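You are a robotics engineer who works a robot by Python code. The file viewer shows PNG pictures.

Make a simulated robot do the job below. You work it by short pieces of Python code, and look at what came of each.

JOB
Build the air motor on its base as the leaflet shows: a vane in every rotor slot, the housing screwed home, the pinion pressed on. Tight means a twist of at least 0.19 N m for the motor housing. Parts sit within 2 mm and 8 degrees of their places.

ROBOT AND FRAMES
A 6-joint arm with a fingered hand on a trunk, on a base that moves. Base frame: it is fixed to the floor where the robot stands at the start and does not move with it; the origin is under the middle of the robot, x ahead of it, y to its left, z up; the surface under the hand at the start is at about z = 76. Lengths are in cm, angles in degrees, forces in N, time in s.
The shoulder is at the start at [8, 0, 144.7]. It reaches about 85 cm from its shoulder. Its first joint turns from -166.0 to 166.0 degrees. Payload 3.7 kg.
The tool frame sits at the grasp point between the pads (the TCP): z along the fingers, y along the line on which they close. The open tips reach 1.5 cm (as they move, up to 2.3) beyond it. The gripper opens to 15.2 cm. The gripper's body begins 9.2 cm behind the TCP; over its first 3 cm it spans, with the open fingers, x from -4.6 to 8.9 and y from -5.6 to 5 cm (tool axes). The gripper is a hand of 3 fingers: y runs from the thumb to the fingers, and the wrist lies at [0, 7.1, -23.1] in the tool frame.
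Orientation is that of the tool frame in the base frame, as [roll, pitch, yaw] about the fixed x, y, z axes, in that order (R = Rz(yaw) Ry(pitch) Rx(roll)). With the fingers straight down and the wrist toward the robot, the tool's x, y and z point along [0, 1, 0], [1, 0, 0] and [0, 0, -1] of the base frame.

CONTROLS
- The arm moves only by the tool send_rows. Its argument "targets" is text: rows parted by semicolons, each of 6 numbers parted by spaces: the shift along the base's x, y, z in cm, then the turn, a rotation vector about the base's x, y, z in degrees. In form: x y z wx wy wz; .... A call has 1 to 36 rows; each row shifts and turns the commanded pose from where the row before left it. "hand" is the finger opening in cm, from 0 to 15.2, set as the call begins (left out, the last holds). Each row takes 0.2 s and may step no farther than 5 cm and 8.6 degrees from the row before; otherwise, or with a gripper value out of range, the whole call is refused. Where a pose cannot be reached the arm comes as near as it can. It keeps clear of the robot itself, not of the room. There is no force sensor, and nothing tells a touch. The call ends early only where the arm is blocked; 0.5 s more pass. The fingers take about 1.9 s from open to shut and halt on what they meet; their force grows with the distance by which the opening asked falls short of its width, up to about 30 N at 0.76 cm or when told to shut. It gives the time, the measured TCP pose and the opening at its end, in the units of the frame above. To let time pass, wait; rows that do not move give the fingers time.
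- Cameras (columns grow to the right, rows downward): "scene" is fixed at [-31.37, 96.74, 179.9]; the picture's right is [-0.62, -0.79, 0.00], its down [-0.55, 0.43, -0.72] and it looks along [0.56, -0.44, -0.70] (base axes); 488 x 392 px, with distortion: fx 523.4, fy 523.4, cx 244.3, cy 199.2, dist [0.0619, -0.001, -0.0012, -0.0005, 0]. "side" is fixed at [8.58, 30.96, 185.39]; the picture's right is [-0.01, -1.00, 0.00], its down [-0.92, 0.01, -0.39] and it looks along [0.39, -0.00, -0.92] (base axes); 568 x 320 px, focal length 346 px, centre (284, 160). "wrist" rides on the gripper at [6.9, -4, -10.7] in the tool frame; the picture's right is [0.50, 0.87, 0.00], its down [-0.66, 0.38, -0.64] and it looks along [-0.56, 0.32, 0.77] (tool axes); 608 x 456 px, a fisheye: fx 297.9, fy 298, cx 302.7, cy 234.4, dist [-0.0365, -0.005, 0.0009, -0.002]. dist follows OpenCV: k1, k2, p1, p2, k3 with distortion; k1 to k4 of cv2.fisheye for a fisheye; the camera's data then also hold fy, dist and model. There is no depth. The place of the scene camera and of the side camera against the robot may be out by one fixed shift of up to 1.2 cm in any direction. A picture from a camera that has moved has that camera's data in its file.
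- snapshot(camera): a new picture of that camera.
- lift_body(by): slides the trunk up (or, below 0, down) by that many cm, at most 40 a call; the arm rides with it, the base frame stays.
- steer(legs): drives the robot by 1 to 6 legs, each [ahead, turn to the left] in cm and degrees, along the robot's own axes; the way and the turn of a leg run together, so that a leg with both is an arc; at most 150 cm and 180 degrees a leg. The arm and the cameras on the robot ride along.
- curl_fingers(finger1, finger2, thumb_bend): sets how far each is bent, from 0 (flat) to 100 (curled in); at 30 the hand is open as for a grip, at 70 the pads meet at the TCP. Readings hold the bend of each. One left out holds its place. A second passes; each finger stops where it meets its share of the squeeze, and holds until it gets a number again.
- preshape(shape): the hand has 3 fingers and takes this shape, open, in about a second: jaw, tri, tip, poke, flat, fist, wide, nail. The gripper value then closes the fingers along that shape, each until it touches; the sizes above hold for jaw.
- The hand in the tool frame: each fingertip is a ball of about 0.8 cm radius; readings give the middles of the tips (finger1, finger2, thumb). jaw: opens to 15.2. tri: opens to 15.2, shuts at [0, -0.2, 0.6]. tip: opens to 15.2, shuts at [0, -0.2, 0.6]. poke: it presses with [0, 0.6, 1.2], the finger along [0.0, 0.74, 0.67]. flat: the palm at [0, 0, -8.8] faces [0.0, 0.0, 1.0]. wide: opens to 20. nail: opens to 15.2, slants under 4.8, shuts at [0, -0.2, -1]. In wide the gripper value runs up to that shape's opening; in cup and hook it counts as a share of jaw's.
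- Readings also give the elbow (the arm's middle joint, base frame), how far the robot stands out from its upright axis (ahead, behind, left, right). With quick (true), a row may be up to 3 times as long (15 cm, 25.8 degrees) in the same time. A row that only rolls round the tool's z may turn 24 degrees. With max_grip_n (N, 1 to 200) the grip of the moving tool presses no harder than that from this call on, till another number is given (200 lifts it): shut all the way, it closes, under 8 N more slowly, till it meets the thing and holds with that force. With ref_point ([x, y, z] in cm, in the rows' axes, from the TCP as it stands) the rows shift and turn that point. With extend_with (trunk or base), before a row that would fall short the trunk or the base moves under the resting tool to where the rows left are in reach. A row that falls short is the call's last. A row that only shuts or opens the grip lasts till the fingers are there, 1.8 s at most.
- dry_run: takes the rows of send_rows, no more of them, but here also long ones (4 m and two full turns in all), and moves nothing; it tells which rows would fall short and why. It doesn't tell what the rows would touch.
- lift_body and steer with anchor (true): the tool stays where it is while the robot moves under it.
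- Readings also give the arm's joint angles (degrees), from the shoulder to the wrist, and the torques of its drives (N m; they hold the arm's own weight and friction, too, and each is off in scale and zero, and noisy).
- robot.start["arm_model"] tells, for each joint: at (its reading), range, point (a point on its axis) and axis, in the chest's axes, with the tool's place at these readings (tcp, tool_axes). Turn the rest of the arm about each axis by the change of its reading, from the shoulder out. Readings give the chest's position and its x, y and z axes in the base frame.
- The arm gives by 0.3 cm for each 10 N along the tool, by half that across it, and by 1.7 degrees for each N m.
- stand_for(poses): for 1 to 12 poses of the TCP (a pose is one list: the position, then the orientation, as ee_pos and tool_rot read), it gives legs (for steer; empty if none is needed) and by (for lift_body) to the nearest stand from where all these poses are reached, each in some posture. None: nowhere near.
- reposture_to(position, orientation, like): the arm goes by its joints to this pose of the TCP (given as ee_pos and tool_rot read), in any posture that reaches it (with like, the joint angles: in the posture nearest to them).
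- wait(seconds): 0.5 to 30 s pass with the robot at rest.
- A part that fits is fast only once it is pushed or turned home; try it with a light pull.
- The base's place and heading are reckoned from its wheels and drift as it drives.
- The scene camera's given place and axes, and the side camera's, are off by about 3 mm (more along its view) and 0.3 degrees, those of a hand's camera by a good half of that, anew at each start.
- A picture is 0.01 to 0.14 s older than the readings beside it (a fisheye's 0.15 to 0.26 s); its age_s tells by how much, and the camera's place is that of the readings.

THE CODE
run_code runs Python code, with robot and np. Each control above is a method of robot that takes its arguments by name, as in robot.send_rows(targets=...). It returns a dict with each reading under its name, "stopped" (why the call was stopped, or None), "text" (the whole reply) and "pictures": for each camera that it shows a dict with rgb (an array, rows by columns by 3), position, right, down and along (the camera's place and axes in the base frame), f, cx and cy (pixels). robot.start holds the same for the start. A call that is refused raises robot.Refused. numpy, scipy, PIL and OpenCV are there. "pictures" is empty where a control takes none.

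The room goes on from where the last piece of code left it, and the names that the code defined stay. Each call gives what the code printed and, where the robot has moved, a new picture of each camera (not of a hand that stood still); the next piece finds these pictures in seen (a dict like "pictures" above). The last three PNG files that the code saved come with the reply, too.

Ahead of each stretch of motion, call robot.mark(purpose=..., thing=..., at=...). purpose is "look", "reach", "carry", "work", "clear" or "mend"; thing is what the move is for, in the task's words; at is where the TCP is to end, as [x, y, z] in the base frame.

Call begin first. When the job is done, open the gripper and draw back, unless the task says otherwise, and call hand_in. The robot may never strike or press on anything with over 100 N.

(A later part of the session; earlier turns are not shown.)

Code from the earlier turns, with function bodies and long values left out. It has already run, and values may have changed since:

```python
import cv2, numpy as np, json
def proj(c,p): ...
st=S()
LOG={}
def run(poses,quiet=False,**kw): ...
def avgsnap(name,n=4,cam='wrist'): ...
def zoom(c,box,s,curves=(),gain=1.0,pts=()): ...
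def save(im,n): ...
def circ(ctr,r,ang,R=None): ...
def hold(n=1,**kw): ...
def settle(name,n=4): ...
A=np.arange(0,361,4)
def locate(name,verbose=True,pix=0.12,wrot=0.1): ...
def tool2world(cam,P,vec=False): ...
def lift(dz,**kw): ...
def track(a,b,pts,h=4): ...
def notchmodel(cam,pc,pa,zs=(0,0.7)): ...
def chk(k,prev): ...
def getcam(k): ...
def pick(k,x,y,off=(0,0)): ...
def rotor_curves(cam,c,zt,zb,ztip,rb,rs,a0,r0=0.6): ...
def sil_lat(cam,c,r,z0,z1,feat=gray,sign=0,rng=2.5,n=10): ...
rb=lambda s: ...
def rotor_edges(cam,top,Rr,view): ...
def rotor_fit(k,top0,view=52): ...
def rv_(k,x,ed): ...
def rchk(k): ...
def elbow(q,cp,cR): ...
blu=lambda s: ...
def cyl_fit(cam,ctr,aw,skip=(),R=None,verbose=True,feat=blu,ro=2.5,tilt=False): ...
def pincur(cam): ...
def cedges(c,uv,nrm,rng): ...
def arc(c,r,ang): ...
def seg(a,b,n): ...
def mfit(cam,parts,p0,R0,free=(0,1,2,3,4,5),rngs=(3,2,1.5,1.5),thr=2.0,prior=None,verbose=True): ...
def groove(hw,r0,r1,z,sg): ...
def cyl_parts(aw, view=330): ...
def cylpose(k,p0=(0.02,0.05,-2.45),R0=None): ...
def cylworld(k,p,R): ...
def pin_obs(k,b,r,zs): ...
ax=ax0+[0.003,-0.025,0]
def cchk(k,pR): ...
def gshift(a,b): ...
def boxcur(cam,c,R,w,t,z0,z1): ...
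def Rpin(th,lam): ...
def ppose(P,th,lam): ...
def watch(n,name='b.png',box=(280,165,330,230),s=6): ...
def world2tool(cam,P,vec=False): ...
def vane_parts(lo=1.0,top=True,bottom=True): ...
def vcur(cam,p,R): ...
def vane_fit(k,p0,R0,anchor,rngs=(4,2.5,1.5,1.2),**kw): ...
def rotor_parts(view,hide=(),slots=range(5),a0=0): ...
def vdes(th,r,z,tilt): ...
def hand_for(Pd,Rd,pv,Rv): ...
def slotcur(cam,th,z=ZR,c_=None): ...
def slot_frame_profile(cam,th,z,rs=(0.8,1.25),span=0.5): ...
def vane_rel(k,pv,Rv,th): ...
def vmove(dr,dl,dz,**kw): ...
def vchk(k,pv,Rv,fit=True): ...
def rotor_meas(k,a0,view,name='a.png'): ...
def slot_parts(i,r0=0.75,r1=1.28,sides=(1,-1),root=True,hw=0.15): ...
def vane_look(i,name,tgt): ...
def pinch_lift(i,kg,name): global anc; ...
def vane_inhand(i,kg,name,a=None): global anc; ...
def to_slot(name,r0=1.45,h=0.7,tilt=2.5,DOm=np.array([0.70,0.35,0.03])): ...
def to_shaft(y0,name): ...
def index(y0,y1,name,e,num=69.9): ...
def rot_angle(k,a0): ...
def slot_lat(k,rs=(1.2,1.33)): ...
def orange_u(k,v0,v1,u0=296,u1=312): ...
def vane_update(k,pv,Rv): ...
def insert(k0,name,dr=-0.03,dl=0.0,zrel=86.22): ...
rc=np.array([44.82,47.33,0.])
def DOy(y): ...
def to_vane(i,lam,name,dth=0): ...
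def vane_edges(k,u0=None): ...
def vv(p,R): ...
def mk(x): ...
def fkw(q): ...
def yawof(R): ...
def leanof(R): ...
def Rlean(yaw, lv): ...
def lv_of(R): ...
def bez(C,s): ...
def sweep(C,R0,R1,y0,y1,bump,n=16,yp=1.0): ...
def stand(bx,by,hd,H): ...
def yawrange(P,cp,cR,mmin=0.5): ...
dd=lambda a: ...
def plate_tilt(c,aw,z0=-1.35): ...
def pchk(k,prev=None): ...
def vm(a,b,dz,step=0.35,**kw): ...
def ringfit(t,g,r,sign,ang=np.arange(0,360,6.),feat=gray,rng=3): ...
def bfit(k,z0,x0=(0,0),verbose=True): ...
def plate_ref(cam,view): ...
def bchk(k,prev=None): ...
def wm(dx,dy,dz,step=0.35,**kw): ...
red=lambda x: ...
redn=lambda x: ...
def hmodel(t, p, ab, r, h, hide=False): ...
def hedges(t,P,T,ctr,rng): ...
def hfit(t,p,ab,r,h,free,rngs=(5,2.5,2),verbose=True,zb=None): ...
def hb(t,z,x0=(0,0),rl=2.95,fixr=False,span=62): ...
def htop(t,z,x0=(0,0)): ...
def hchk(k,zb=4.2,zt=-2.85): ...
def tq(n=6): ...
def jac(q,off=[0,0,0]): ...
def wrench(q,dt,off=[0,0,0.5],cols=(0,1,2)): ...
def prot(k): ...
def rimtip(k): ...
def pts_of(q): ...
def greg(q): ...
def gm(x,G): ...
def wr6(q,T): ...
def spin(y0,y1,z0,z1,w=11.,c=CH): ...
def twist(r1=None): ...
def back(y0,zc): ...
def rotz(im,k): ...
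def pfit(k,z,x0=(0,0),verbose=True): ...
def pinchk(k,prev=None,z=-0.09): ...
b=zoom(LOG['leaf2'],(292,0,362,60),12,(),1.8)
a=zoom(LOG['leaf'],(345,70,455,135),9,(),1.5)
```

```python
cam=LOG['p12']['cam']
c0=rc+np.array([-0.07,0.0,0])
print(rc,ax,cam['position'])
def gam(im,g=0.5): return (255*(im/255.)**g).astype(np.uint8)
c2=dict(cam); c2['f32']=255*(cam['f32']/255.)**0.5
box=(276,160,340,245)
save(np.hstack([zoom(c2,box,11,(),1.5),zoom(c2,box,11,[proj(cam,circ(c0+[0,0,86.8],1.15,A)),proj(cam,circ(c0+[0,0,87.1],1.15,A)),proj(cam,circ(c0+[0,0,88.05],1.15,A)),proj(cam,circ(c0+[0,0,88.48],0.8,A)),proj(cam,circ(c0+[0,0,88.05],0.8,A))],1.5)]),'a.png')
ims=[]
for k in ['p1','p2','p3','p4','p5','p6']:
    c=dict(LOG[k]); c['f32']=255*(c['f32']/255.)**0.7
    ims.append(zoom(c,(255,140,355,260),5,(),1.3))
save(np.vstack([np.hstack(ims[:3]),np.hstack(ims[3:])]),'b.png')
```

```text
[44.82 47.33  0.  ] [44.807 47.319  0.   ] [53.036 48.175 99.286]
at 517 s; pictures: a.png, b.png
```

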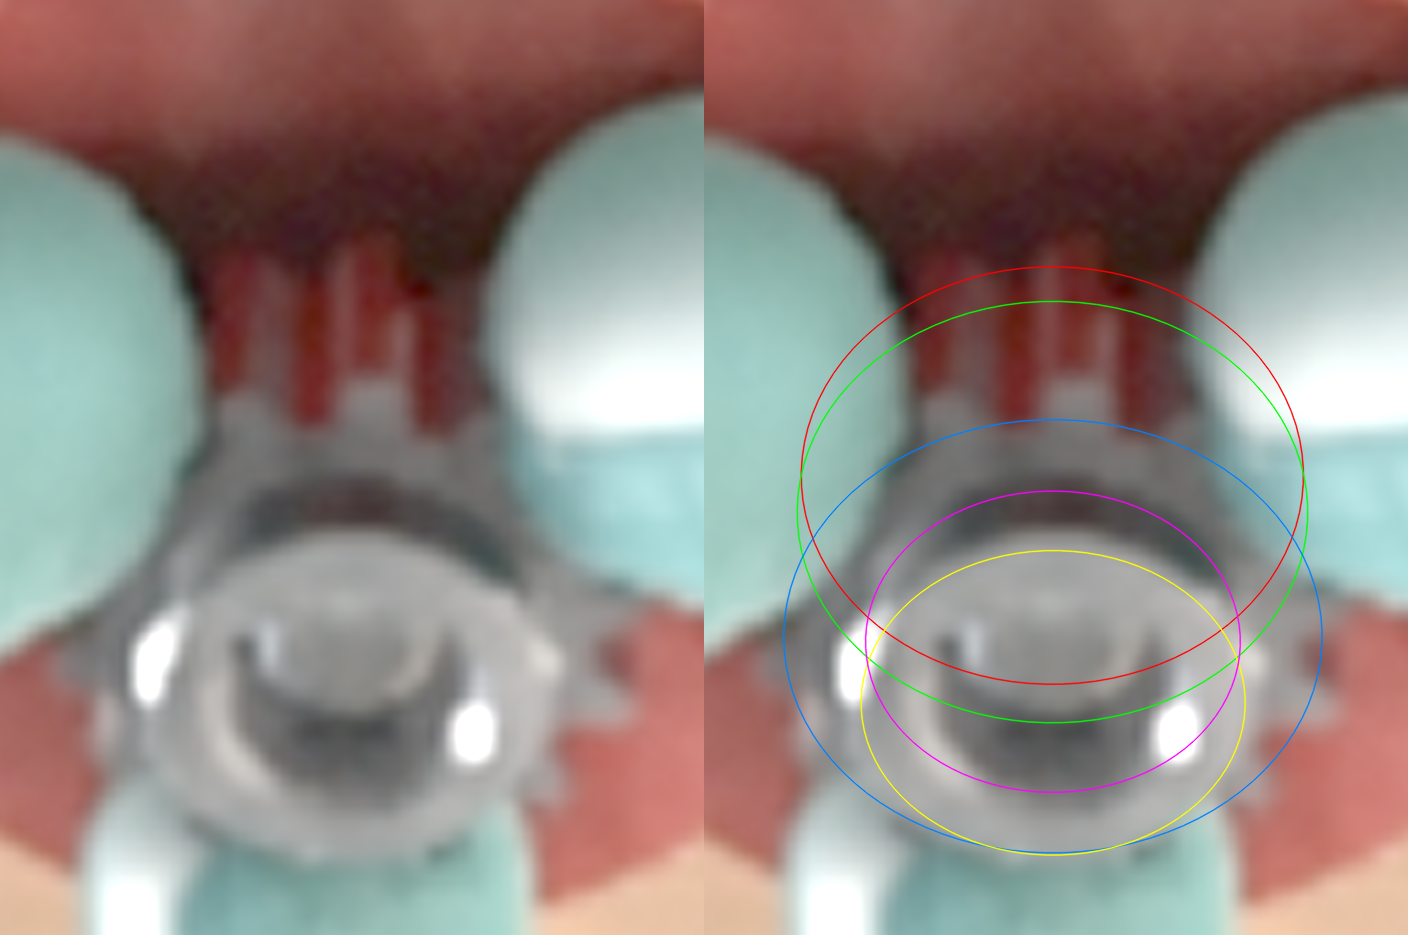

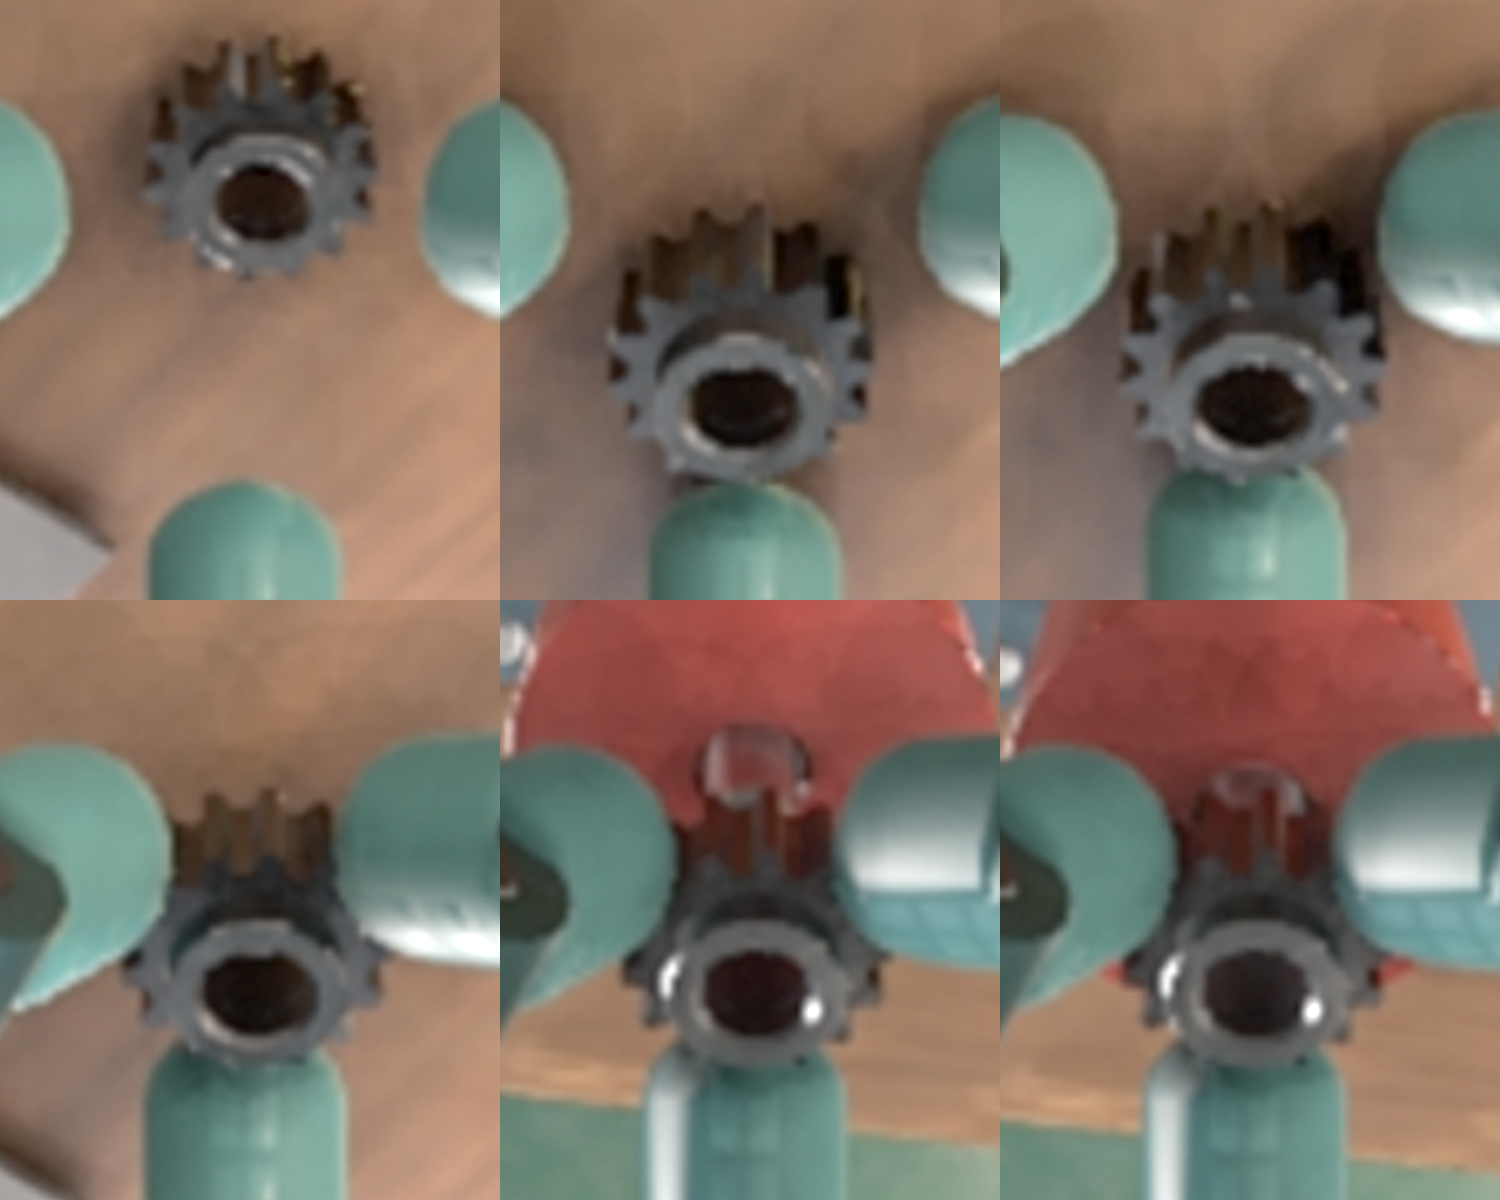

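```python
robot.mark(purpose='work',thing='pinion',at=[44.9,47.6,87.9])
r=wm(0,0,87.87-st.p[2],step=0.25)
g=pinchk('p13','p12',z=-0.3)
save(np.hstack([zoom(LOG[k],(270,165,345,250),7,(),2.4) for k in ['p10','p12','p13']]),'b.png')
```

```text
t 518.7 stopped None pos [44.97, 47.8, 88.35] rot [-179.9, 0.0, -24.6] w 2.4 bend [66.0, 66.0, 65.0]
  tips [[1.58, 0.87, 0.46], [-1.59, 0.89, 0.43], [-0.08, -1.49, 0.38]] q [-0.1, 1.0, 0.0, 92.6, 23.7, -60.5, 141.5] tq [1.77, 9.76, -0.36, 5.44, -0.5, 0.51, -0.39] chest [9.65, 20.73, 147.35] [9.98, 20.54, 32.4]
  err [0.054 0.192 0.48 ] [ 0.091 -0.042  0.4  ]
p13 n 9 rms 0.27 d [ 0.093 -0.041 -0.017 -0.194 -0.126 -0.055] fit [44.969 47.472 88.286] fit-cmd [ 0.053 -0.136  0.416] sd [0.022 0.018 0.029]
p13 bore centre [-0.067  0.303 -0.3  ] r 0.5
top off [-0.038 -0.105 88.586] bottom off [-0.035 -0.109 86.886] shift [-0.02 -1.45]
wrench by the arm [ 2.89 -2.79 -0.47 -0.04  0.19  0.05] sd [0.91 0.89 0.9  0.2  0.2  0.09]
at 519 s; pictures: scene, wrist, side, a.png, b.png
```

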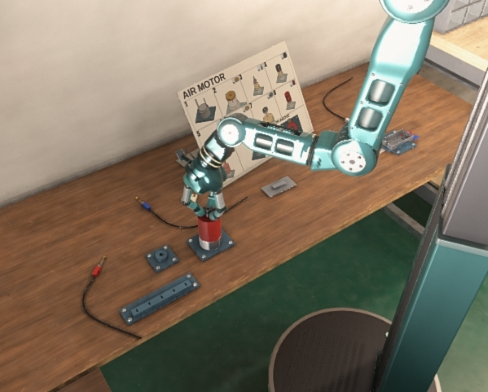

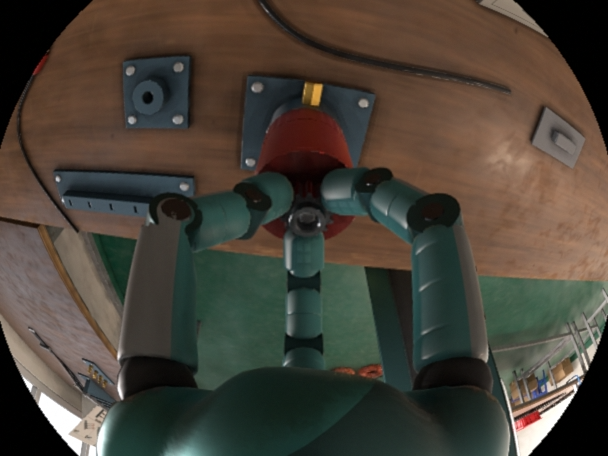

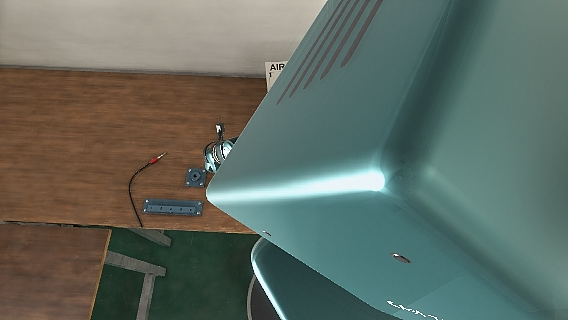

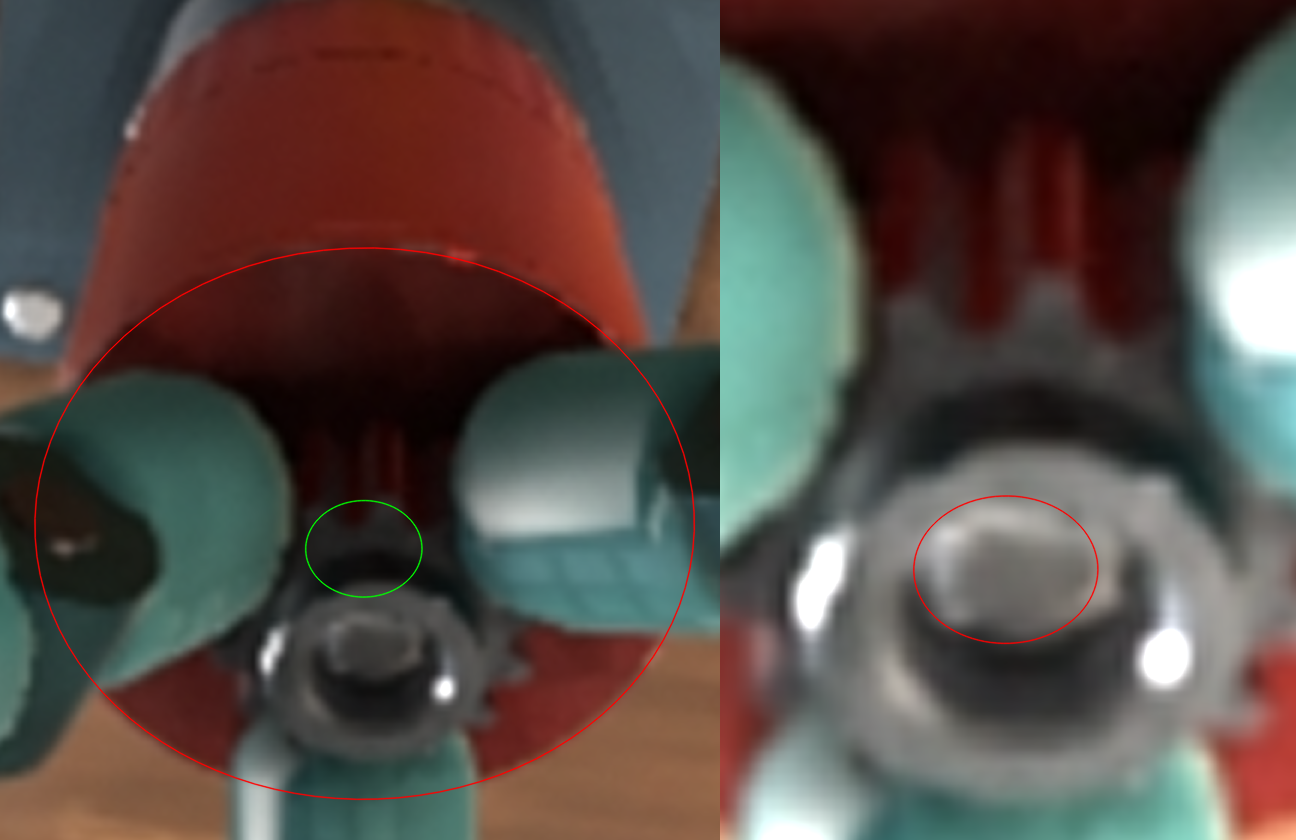

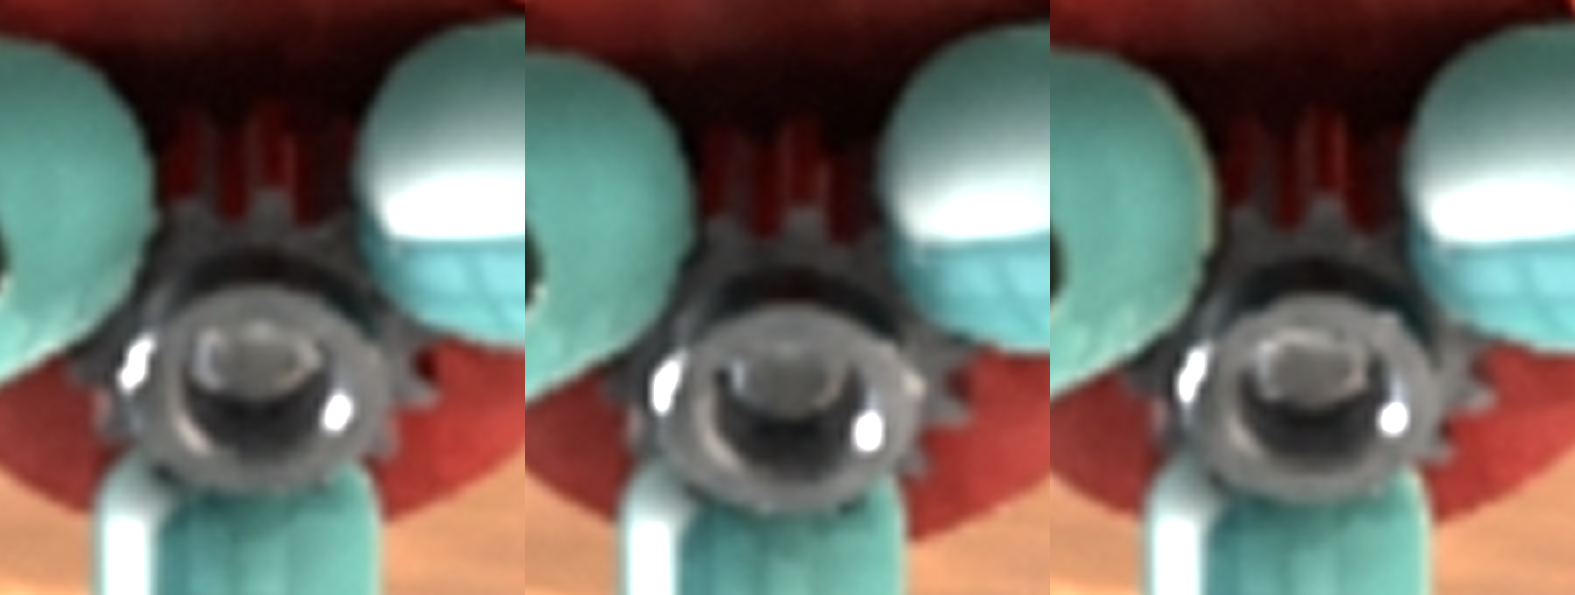

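```python
r=wm(-0.03,0.1,0.3,step=0.17)
g=pinchk('p14','p13',z=-0.22)
save(np.hstack([zoom(LOG[k],(270,165,345,250),7,(),2.4) for k in ['p12','p13','p14']]),'b.png')
```

```text
t 519.8 stopped None pos [44.97, 47.83, 88.38] rot [180.0, 0.0, -24.6] w 2.36 bend [66.0, 66.0, 65.0]
  tips [[1.58, 0.87, 0.46], [-1.59, 0.89, 0.43], [-0.08, -1.49, 0.38]] q [-0.5, 1.0, 0.0, 92.9, 23.2, -60.8, 142.0] tq [-0.44, 12.51, -0.3, 6.55, 0.67, 1.03, -0.08] chest [9.77, 20.73, 147.31] [9.97, 20.54, 32.4]
  err [0.084 0.122 0.21 ] [-0.   0.   0.4]
p14 n 9 rms 0.18 d [ 0.001 -0.032  0.039 -0.164 -0.062 -0.085] fit [44.933 47.571 88.393] fit-cmd [ 0.047 -0.138  0.223] sd [0.019 0.015 0.027]
p14 bore centre [-0.094  0.338 -0.22 ] r 0.481
top off [-0.113 -0.027 88.614] bottom off [-0.111 -0.033 86.914] shift [ 0.14 -0.36]
wrench by the arm [ 2.68  3.36  3.06 -0.3   0.31 -0.  ] sd [0.91 0.89 0.89 0.2  0.2  0.09]
at 520 s; pictures: scene, wrist, side, a.png, b.png
```

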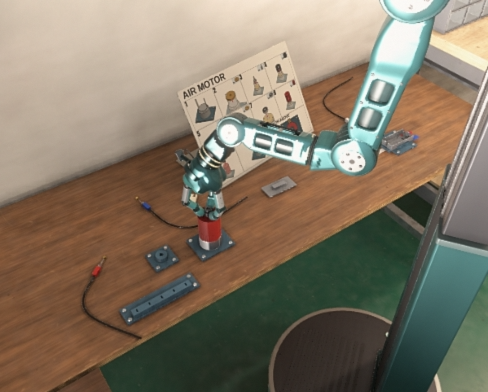

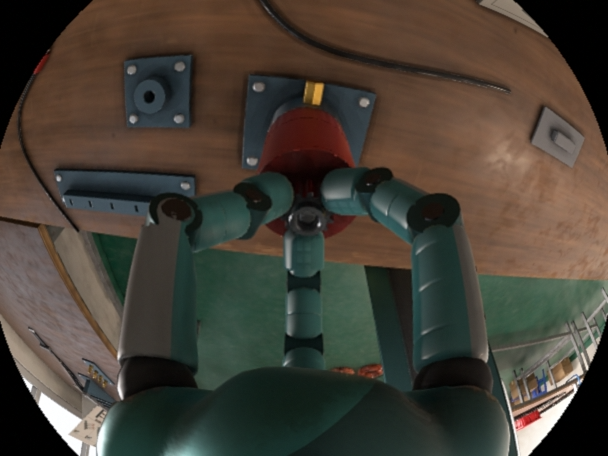

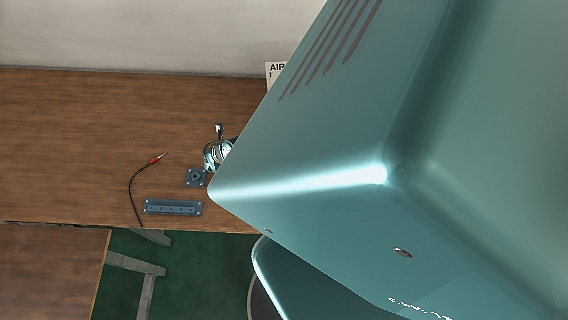

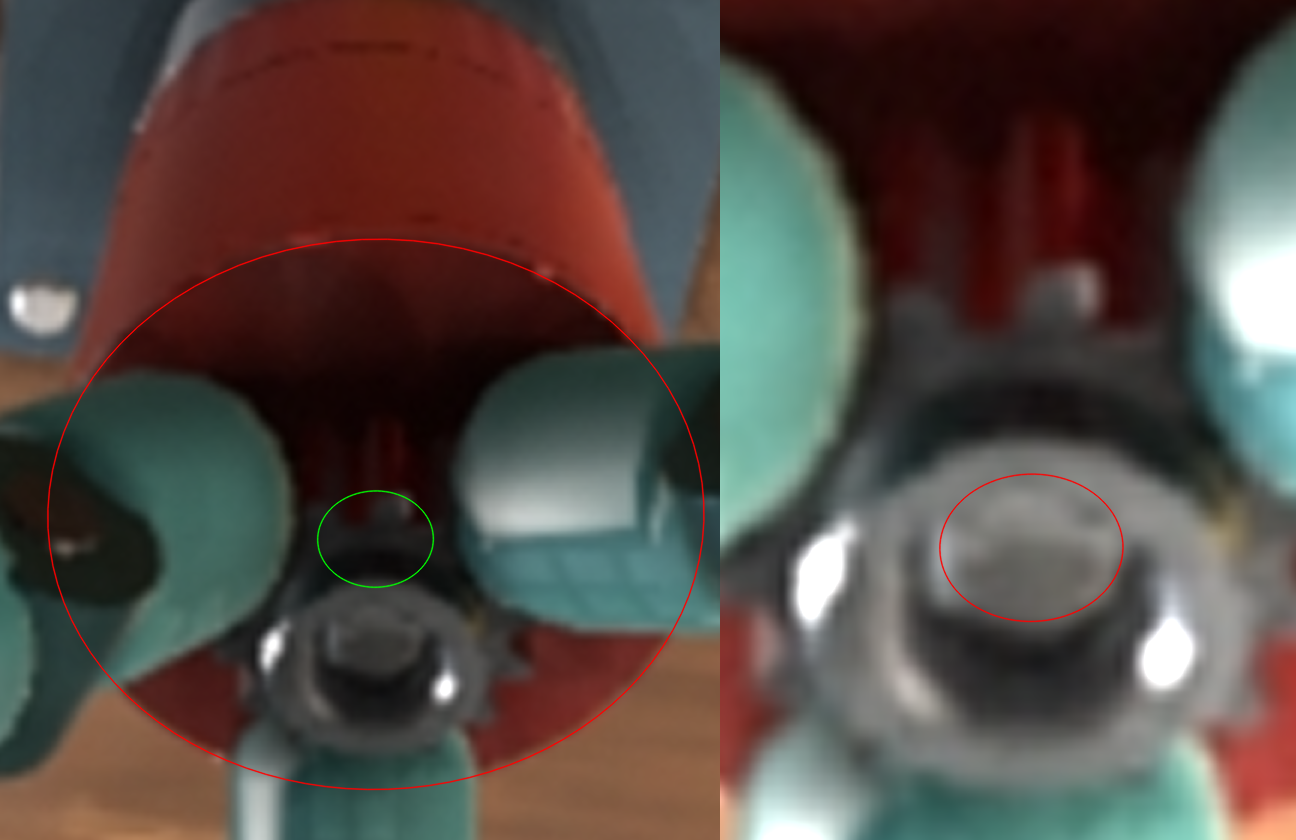

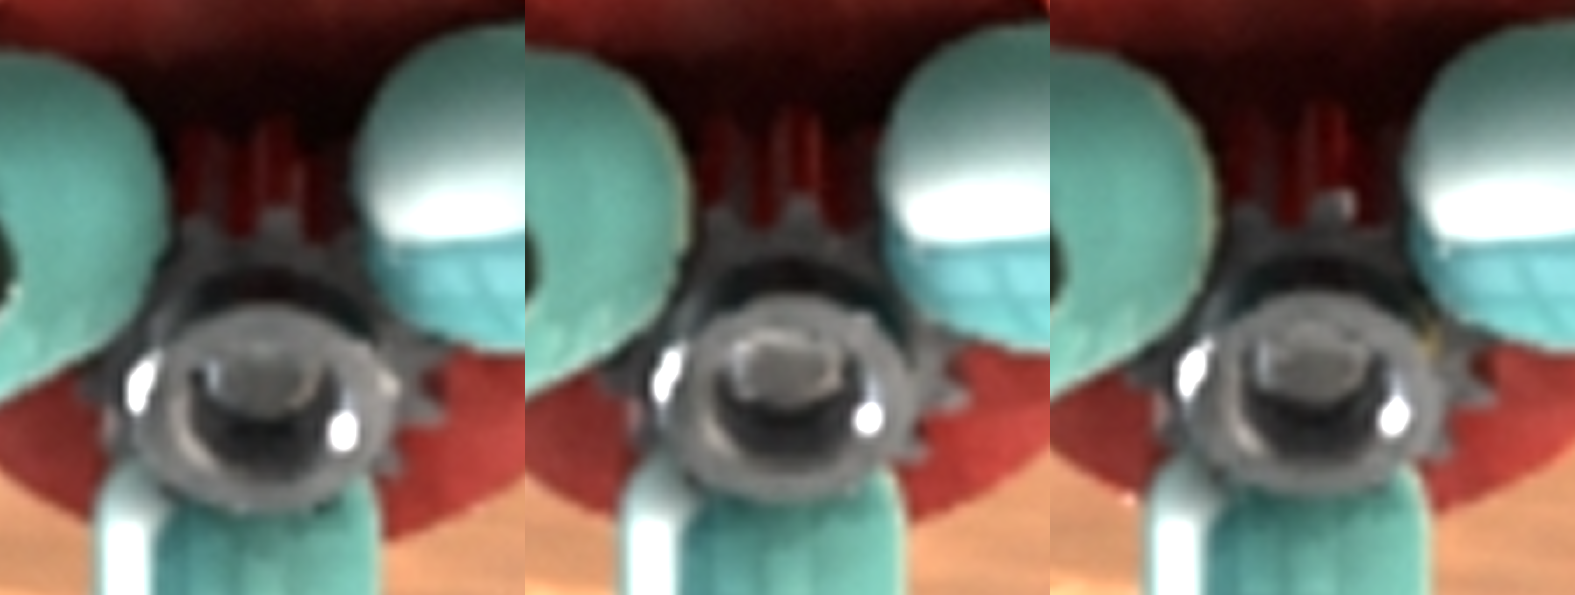

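```python
r=wm(-0.05,-0.04,0.2,step=0.12)
g=pinchk('p15','p14',z=-0.16)
save(np.hstack([zoom(LOG[k],(270,165,345,250),7,(),2.4) for k in ['p13','p14','p15']]),'b.png')
```

```text
t 521.8 stopped None pos [44.88, 47.94, 88.8] rot [-179.9, -0.1, -24.6] w 2.36 bend [66.0, 66.0, 65.0]
  tips [[1.62, 0.88, 0.5], [-1.51, 0.83, 0.5], [-0.08, -1.49, 0.38]] q [-0.4, 0.9, 0.0, 93.7, 23.2, -61.4, 142.3] tq [0.68, 8.56, -0.43, 5.69, 0.3, 0.43, -0.09] chest [9.61, 20.65, 147.45] [9.97, 20.54, 32.4]
  err [0.044 0.272 0.43 ] [ 0.049 -0.133  0.4  ]
p15 n 9 rms 0.2 d [ 0.079 -0.084 -0.064 -0.052 -0.154 -0.111] fit [44.878 47.507 88.793] fit-cmd [ 0.042 -0.161  0.423] sd [0.023 0.015 0.022]
p15 bore centre [-0.065  0.295 -0.16 ] r 0.503
top off [-0.125 -0.063 88.953] bottom off [-0.119 -0.065 87.253] shift [0.04 0.03]
wrench by the arm [ 0.2  -0.91  0.47  0.04  0.08  0.02] sd [0.91 0.89 0.88 0.2  0.2  0.09]
at 522 s; pictures: scene, wrist, side, a.png, b.png
```

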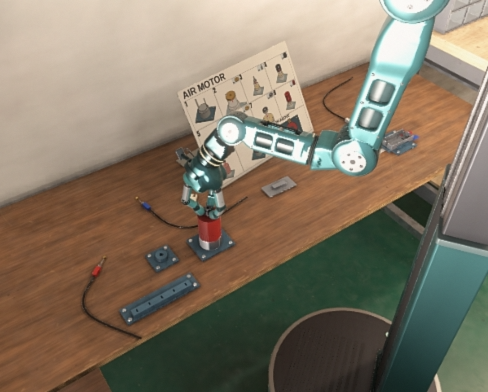

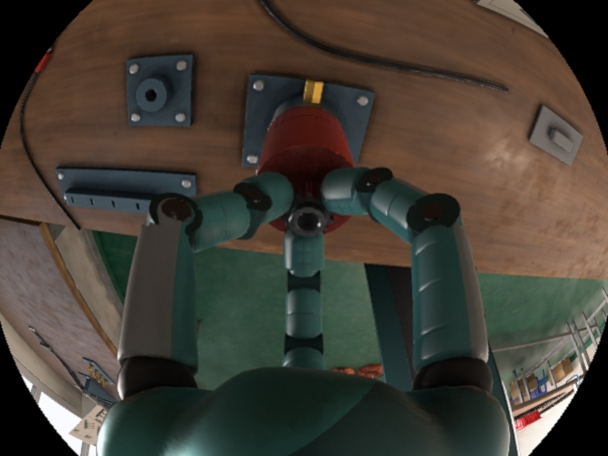

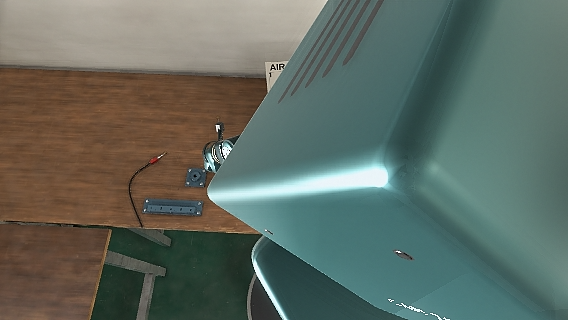

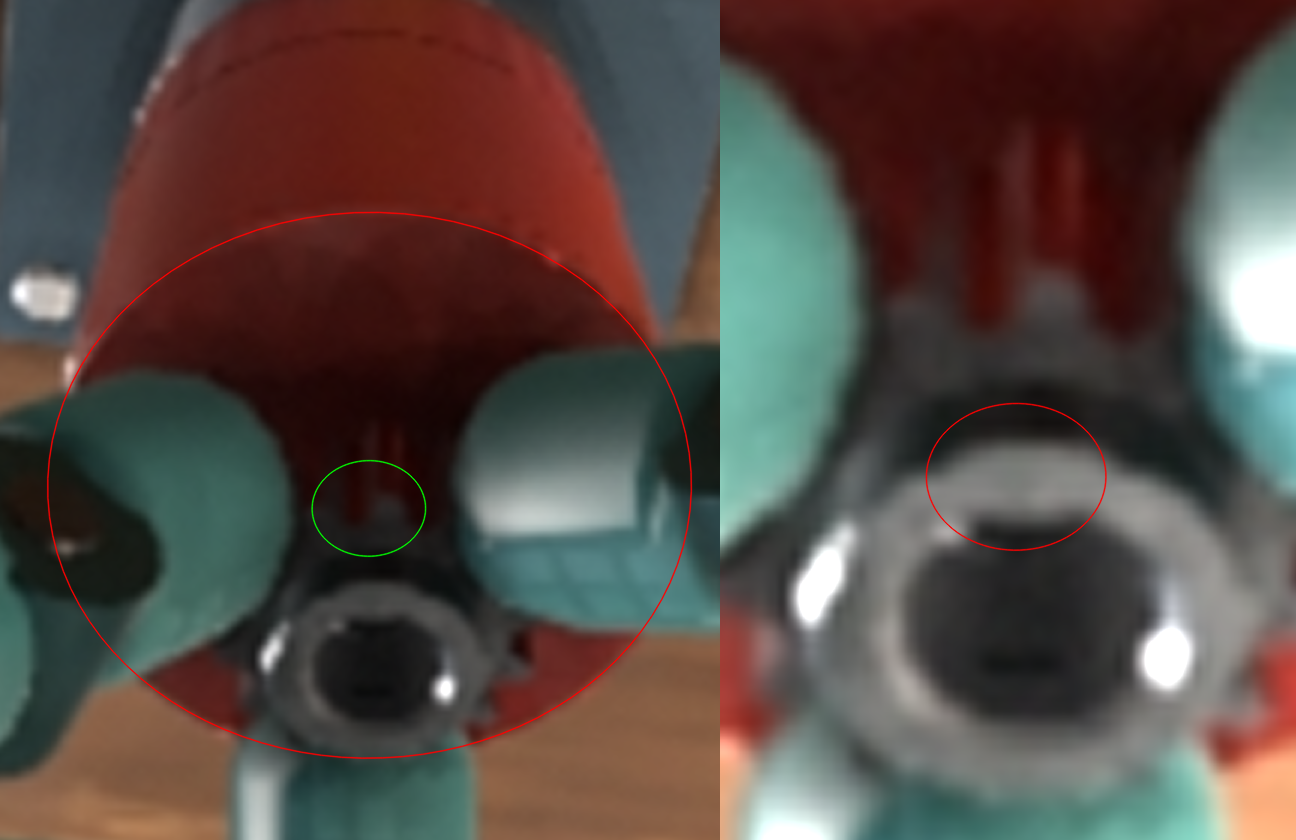

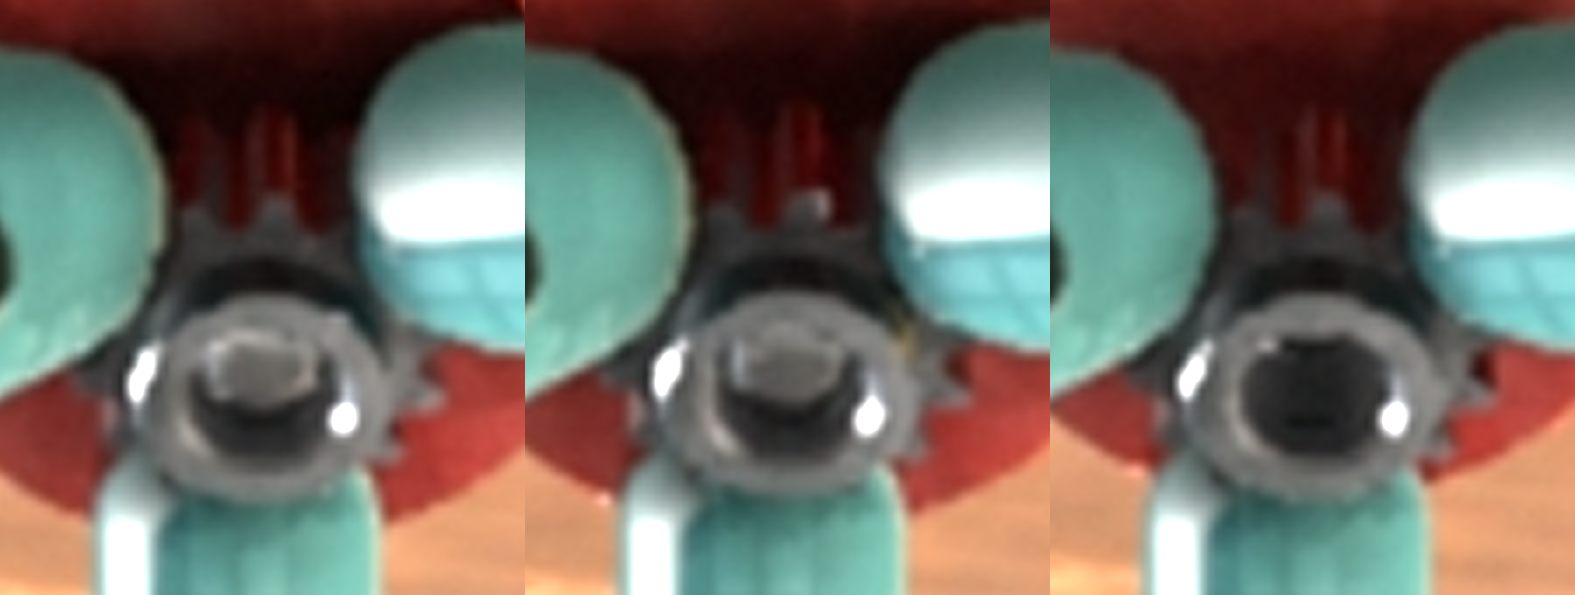

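```python
robot.mark(purpose='work',thing='pinion',at=[44.65,47.44,89.9])
r=wm(0.03,-0.03,87.80-st.p[2],step=0.2)
r=hold(1,hand=3.2)
p0=st.p.copy(); tgt=np.array([44.67,47.44,90.0])
r=run([(p0+[0,0,0.5],st.R),(p0+[-0.05,-0.05,1.2],st.R),(tgt+[0.05,0.05,-0.3],st.R),(tgt,st.R)])
c=avgsnap('p16',4); cam=locate('p16')
c2=dict(cam); c2['f32']=255*(cam['f32']/255.)**0.6
box=(266,135,350,240)
c0=rc+np.array([-0.07,-0.03,0])
save(np.hstack([zoom(c2,box,9,(),1.3),zoom(c2,box,9,[proj(cam,circ(c0+[0,0,86.8],1.28,A)),proj(cam,circ(c0+[0,0,88.05],1.28,A)),proj(cam,circ(c0+[0,0,88.48],0.87,A)),proj(cam,circ(c0+[0,0,88.17],0.36,A))],1.3)]),'a.png')
```

```text
t 524.1 stopped None pos [44.9, 47.79, 88.45] rot [180.0, -0.1, -24.6] w 2.36 bend [66.0, 66.0, 65.0]
  tips [[1.62, 0.88, 0.5], [-1.51, 0.83, 0.5], [-0.08, -1.49, 0.38]] q [-0.4, 0.9, 0.0, 92.9, 23.4, -60.6, 141.9] tq [-0.1, 9.85, -0.29, 5.73, 0.31, 0.38, -0.07] chest [9.63, 20.67, 147.45] [9.97, 20.54, 32.4]
  err [0.034 0.152 0.65 ] [-0.042 -0.091  0.4  ]
t 525.4 stopped None pos [44.9, 47.78, 88.48] rot [180.0, -0.1, -24.6] w 3.24 bend [63.0, 63.0, 62.0]
  tips [[1.95, 1.15, 0.45], [-1.89, 1.06, 0.5], [0.06, -2.17, 0.46]] q [-0.4, 0.9, 0.0, 92.9, 23.3, -60.6, 141.9] tq [0.12, 8.87, -0.33, 5.38, 0.45, 0.51, -0.11] chest [9.63, 20.66, 147.45] [9.97, 20.54, 32.4]
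  err [0.034 0.142 0.68 ] [-0.042 -0.091  0.4  ]
t 526.5 stopped None pos [44.71, 47.58, 90.7] rot [-179.9, -0.1, -24.6] w 3.23 bend [62.0, 62.0, 61.0]
  tips [[2.09, 1.23, 0.55], [-2.12, 1.18, 0.55], [0.03, -2.49, 0.61]] q [-0.4, 0.2, 0.0, 98.6, 22.4, -65.2, 144.0] tq [-0.16, 8.29, -0.27, 5.37, 0.3, 0.46, -0.05] chest [9.63, 20.66, 147.45] [9.97, 20.54, 32.4]
  err [0.04 0.14 0.7 ] [ 0.049 -0.133  0.4  ]
p16 n 9 rms 0.24 d [ 0.098  0.127 -0.378 -0.098 -0.009 -0.059] fit [44.706 47.455 90.293] fit-cmd [0.036 0.015 0.293] sd [0.023 0.018 0.035]
at 527 s; pictures: scene, wrist, side, a.png
```

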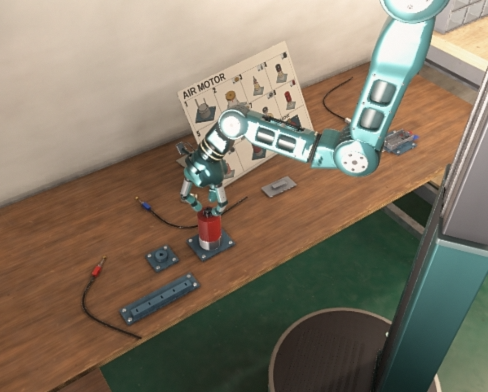

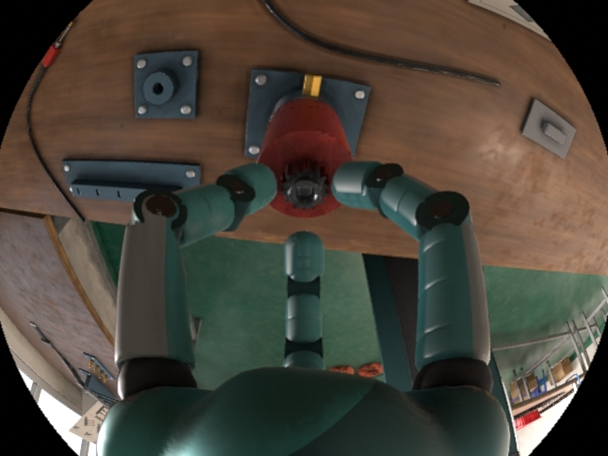

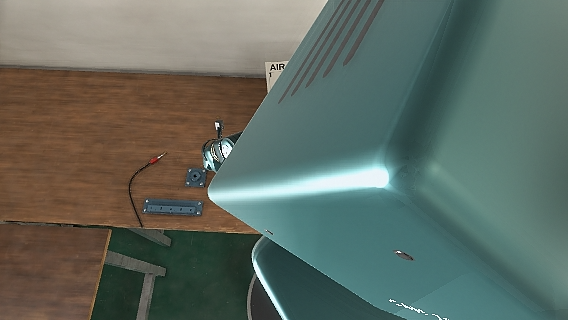

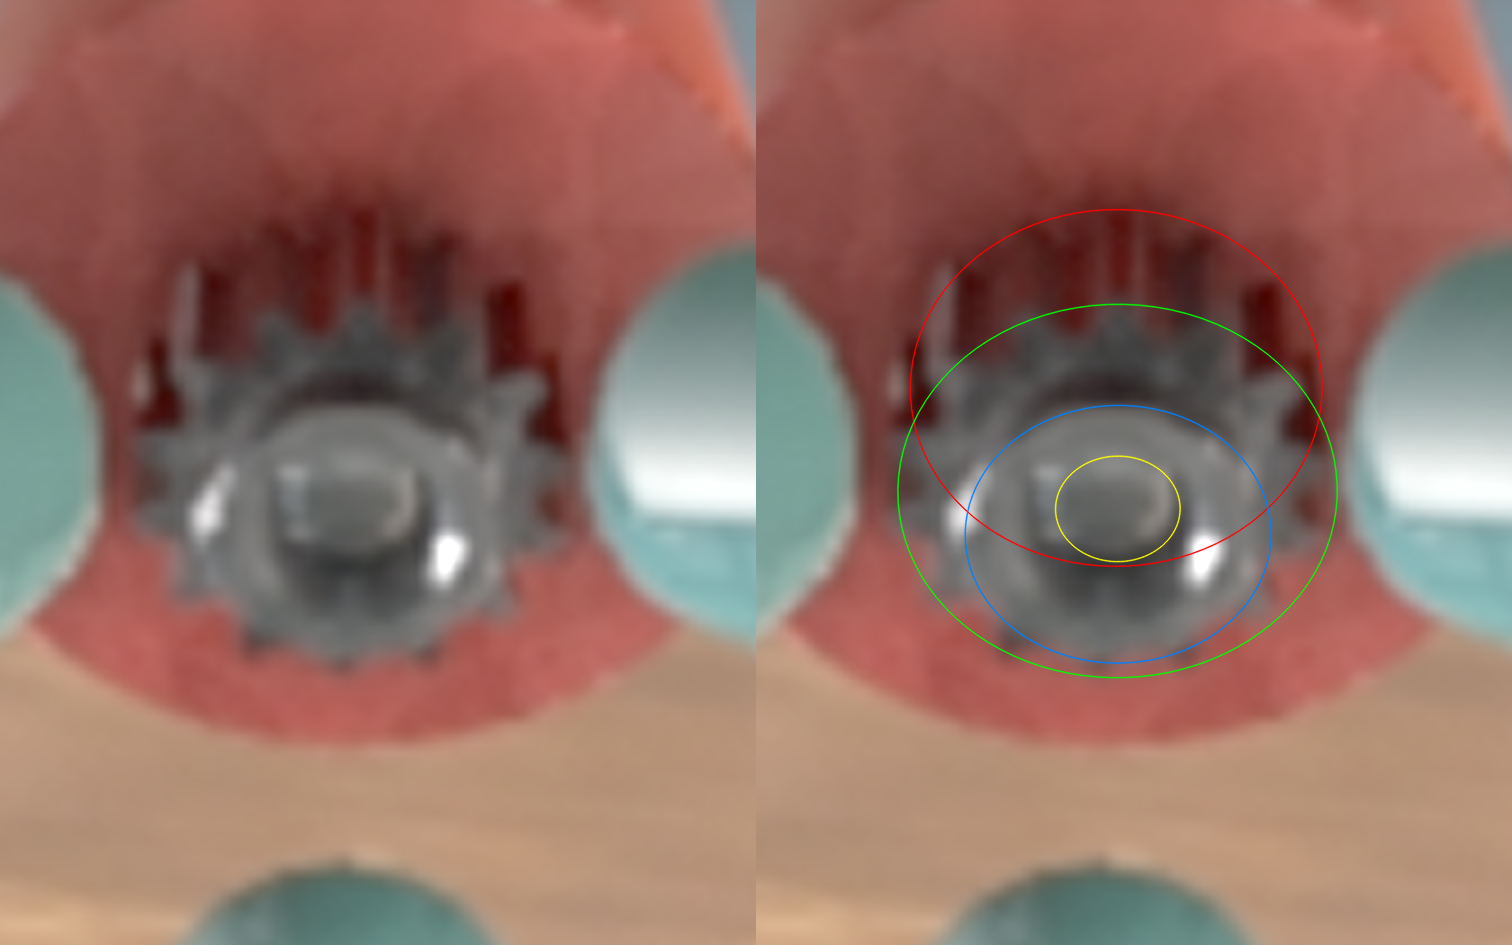

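```python
c=avgsnap('p16',4); cam=locate('p16')
robot.mark(purpose='work',thing='pinion',at=[44.7,47.42,88.0])
r=hold(1,hand=0,max_grip_n=30)
c=avgsnap('p17',4); cam=locate('p17')
c2=dict(cam); c2['f32']=255*(cam['f32']/255.)**0.6
box=(256,135,360,270)
tips=np.array(r['fingertips'])
tw=[tool2world(cam,t) for t in tips]; print(np.array(tw)-rc, np.mean(tw,0)-rc)
save(np.hstack([zoom(c2,box,7,(),1.3),zoom(c2,box,7,[proj(cam,circ(c0+[0,0,86.8],1.28,A)),proj(cam,circ(c0+[0,0,88.05],1.28,A)),proj(cam,circ(c0+[0,0,88.48],0.87,A))],1.3,pts=[proj(cam,np.array(tw))])]),'a.png')
```

```text
p16 n 9 rms 0.24 d [ 0.098  0.127 -0.376 -0.1   -0.006 -0.061] fit [44.706 47.455 90.295] fit-cmd [0.036 0.015 0.295] sd [0.023 0.018 0.036]
t 528.4 stopped None pos [44.7, 47.57, 90.66] rot [180.0, -0.1, -24.6] w 0.0 bend [71.0, 71.0, 70.0]
  tips [[0.51, 0.27, 0.73], [-0.61, 0.27, 0.62], [0.0, -0.6, 0.54]] q [-0.4, 0.2, 0.0, 98.5, 22.4, -65.1, 144.0] tq [0.08, 8.86, -0.48, 5.52, 0.43, 0.54, -0.12] chest [9.63, 20.66, 147.45] [9.97, 20.54, 32.4]
  err [0.03 0.13 0.66] [-0.042 -0.091  0.4  ]
p17 n 9 rms 0.24 d [ 0.015  0.011 -0.029 -0.063  0.043 -0.081] fit [44.614 47.334 90.6  ] fit-cmd [-0.056 -0.106  0.6  ] sd [0.023 0.018 0.026]
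[[ 0.146 -0.456 89.871]
 [-0.873  0.012 89.979]
 [ 0.045  0.548 90.059]] [-0.227  0.035 89.97 ]
at 528 s; pictures: scene, wrist, side, a.png
```

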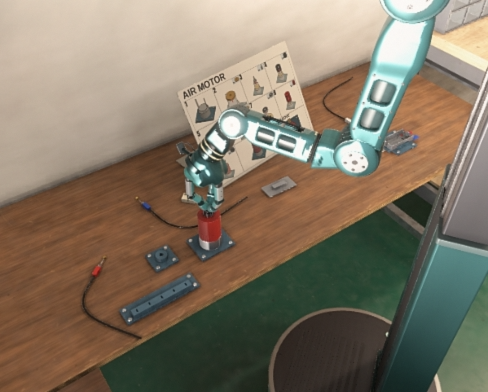

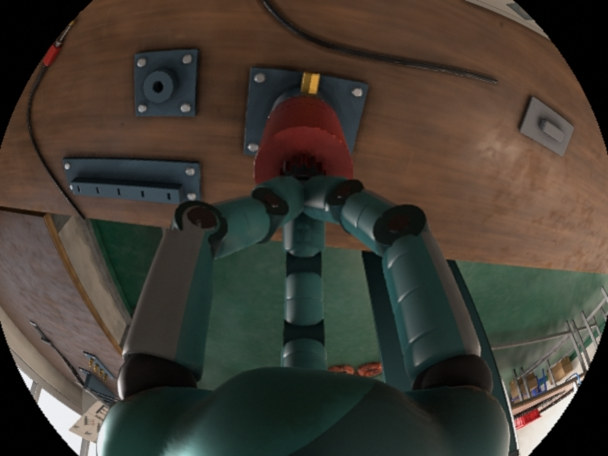

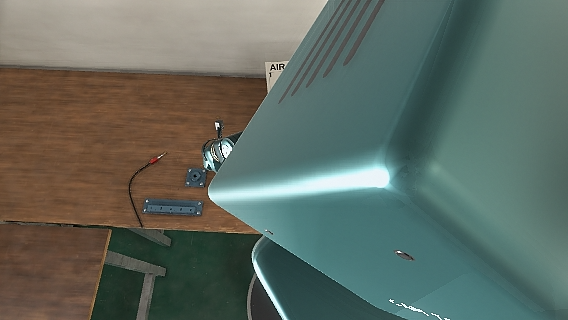

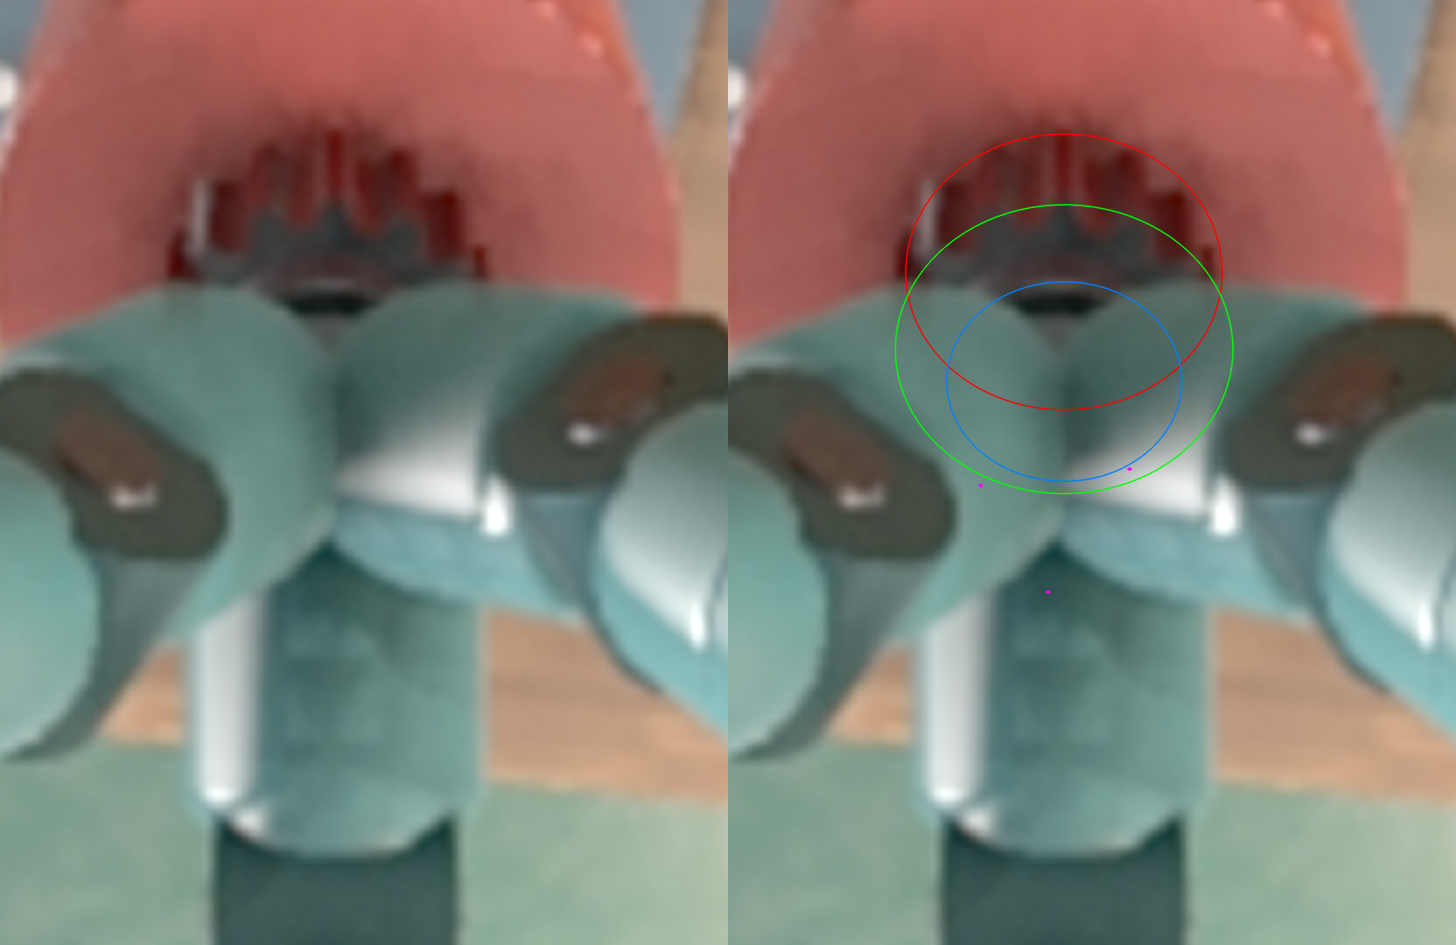

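```python
def topchk(k):
    c=settle(k); cam=locate(k); f=twist(r)
    c2=dict(cam); c2['f32']=255*(cam['f32']/255.)**0.5
    box=(266,150,346,215)
    im=np.hstack([zoom(c2,box,9,(),1.4),zoom(c2,box,9,[proj(cam,circ(c0+[0,0,86.8],1.28,A)),proj(cam,circ(c0+[0,0,88.05],1.28,A)),proj(cam,circ(ax+[0,0,86.82],2.8,A))],1.4)])
    save(im,'a.png'); print(st.r['fingertips'],st.r['gripper_width']); return im
p0=st.p.copy()
ps=[np.array([44.85,47.52,89.65])]+[np.array([44.85,47.52,z]) for z in np.linspace(89.4,88.2,6)]
r=run([(p,st.R) for p in ps])
im=topchk('p18')
```

```text
t 530.3 stopped None pos [44.97, 47.58, 90.17] rot [-179.3, -0.4, -24.7] w 0.0 bend [71.0, 71.0, 70.0]
  tips [[0.46, 0.3, 0.6], [-0.54, 0.33, 0.56], [0.01, -0.61, 0.5]] q [-0.3, 0.8, 0.0, 96.3, 22.7, -63.3, 143.1] tq [-0.15, -1.62, -0.35, -1.78, -0.8, 0.12, -0.37] chest [9.16, 20.36, 147.44] [9.97, 20.54, 32.4]
  err [0.12 0.06 1.97] [ 0.467 -0.657  0.302]
p18 n 8 rms 0.2 d [-0.104 -0.059 -0.029 -0.149 -0.078 -0.092] fit [44.801 47.316 90.1  ] fit-cmd [-0.049 -0.204  1.9  ] sd [0.023 0.021 0.026]
wrench by the arm [  2.17   1.95 -28.82   0.19  -0.54  -0.11] sd [0.91 0.88 0.86 0.2  0.2  0.09]
[[0.46, 0.3, 0.6], [-0.54, 0.33, 0.56], [0.01, -0.61, 0.5]] 0.0
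at 531 s; pictures: scene, wrist, side, a.png
```

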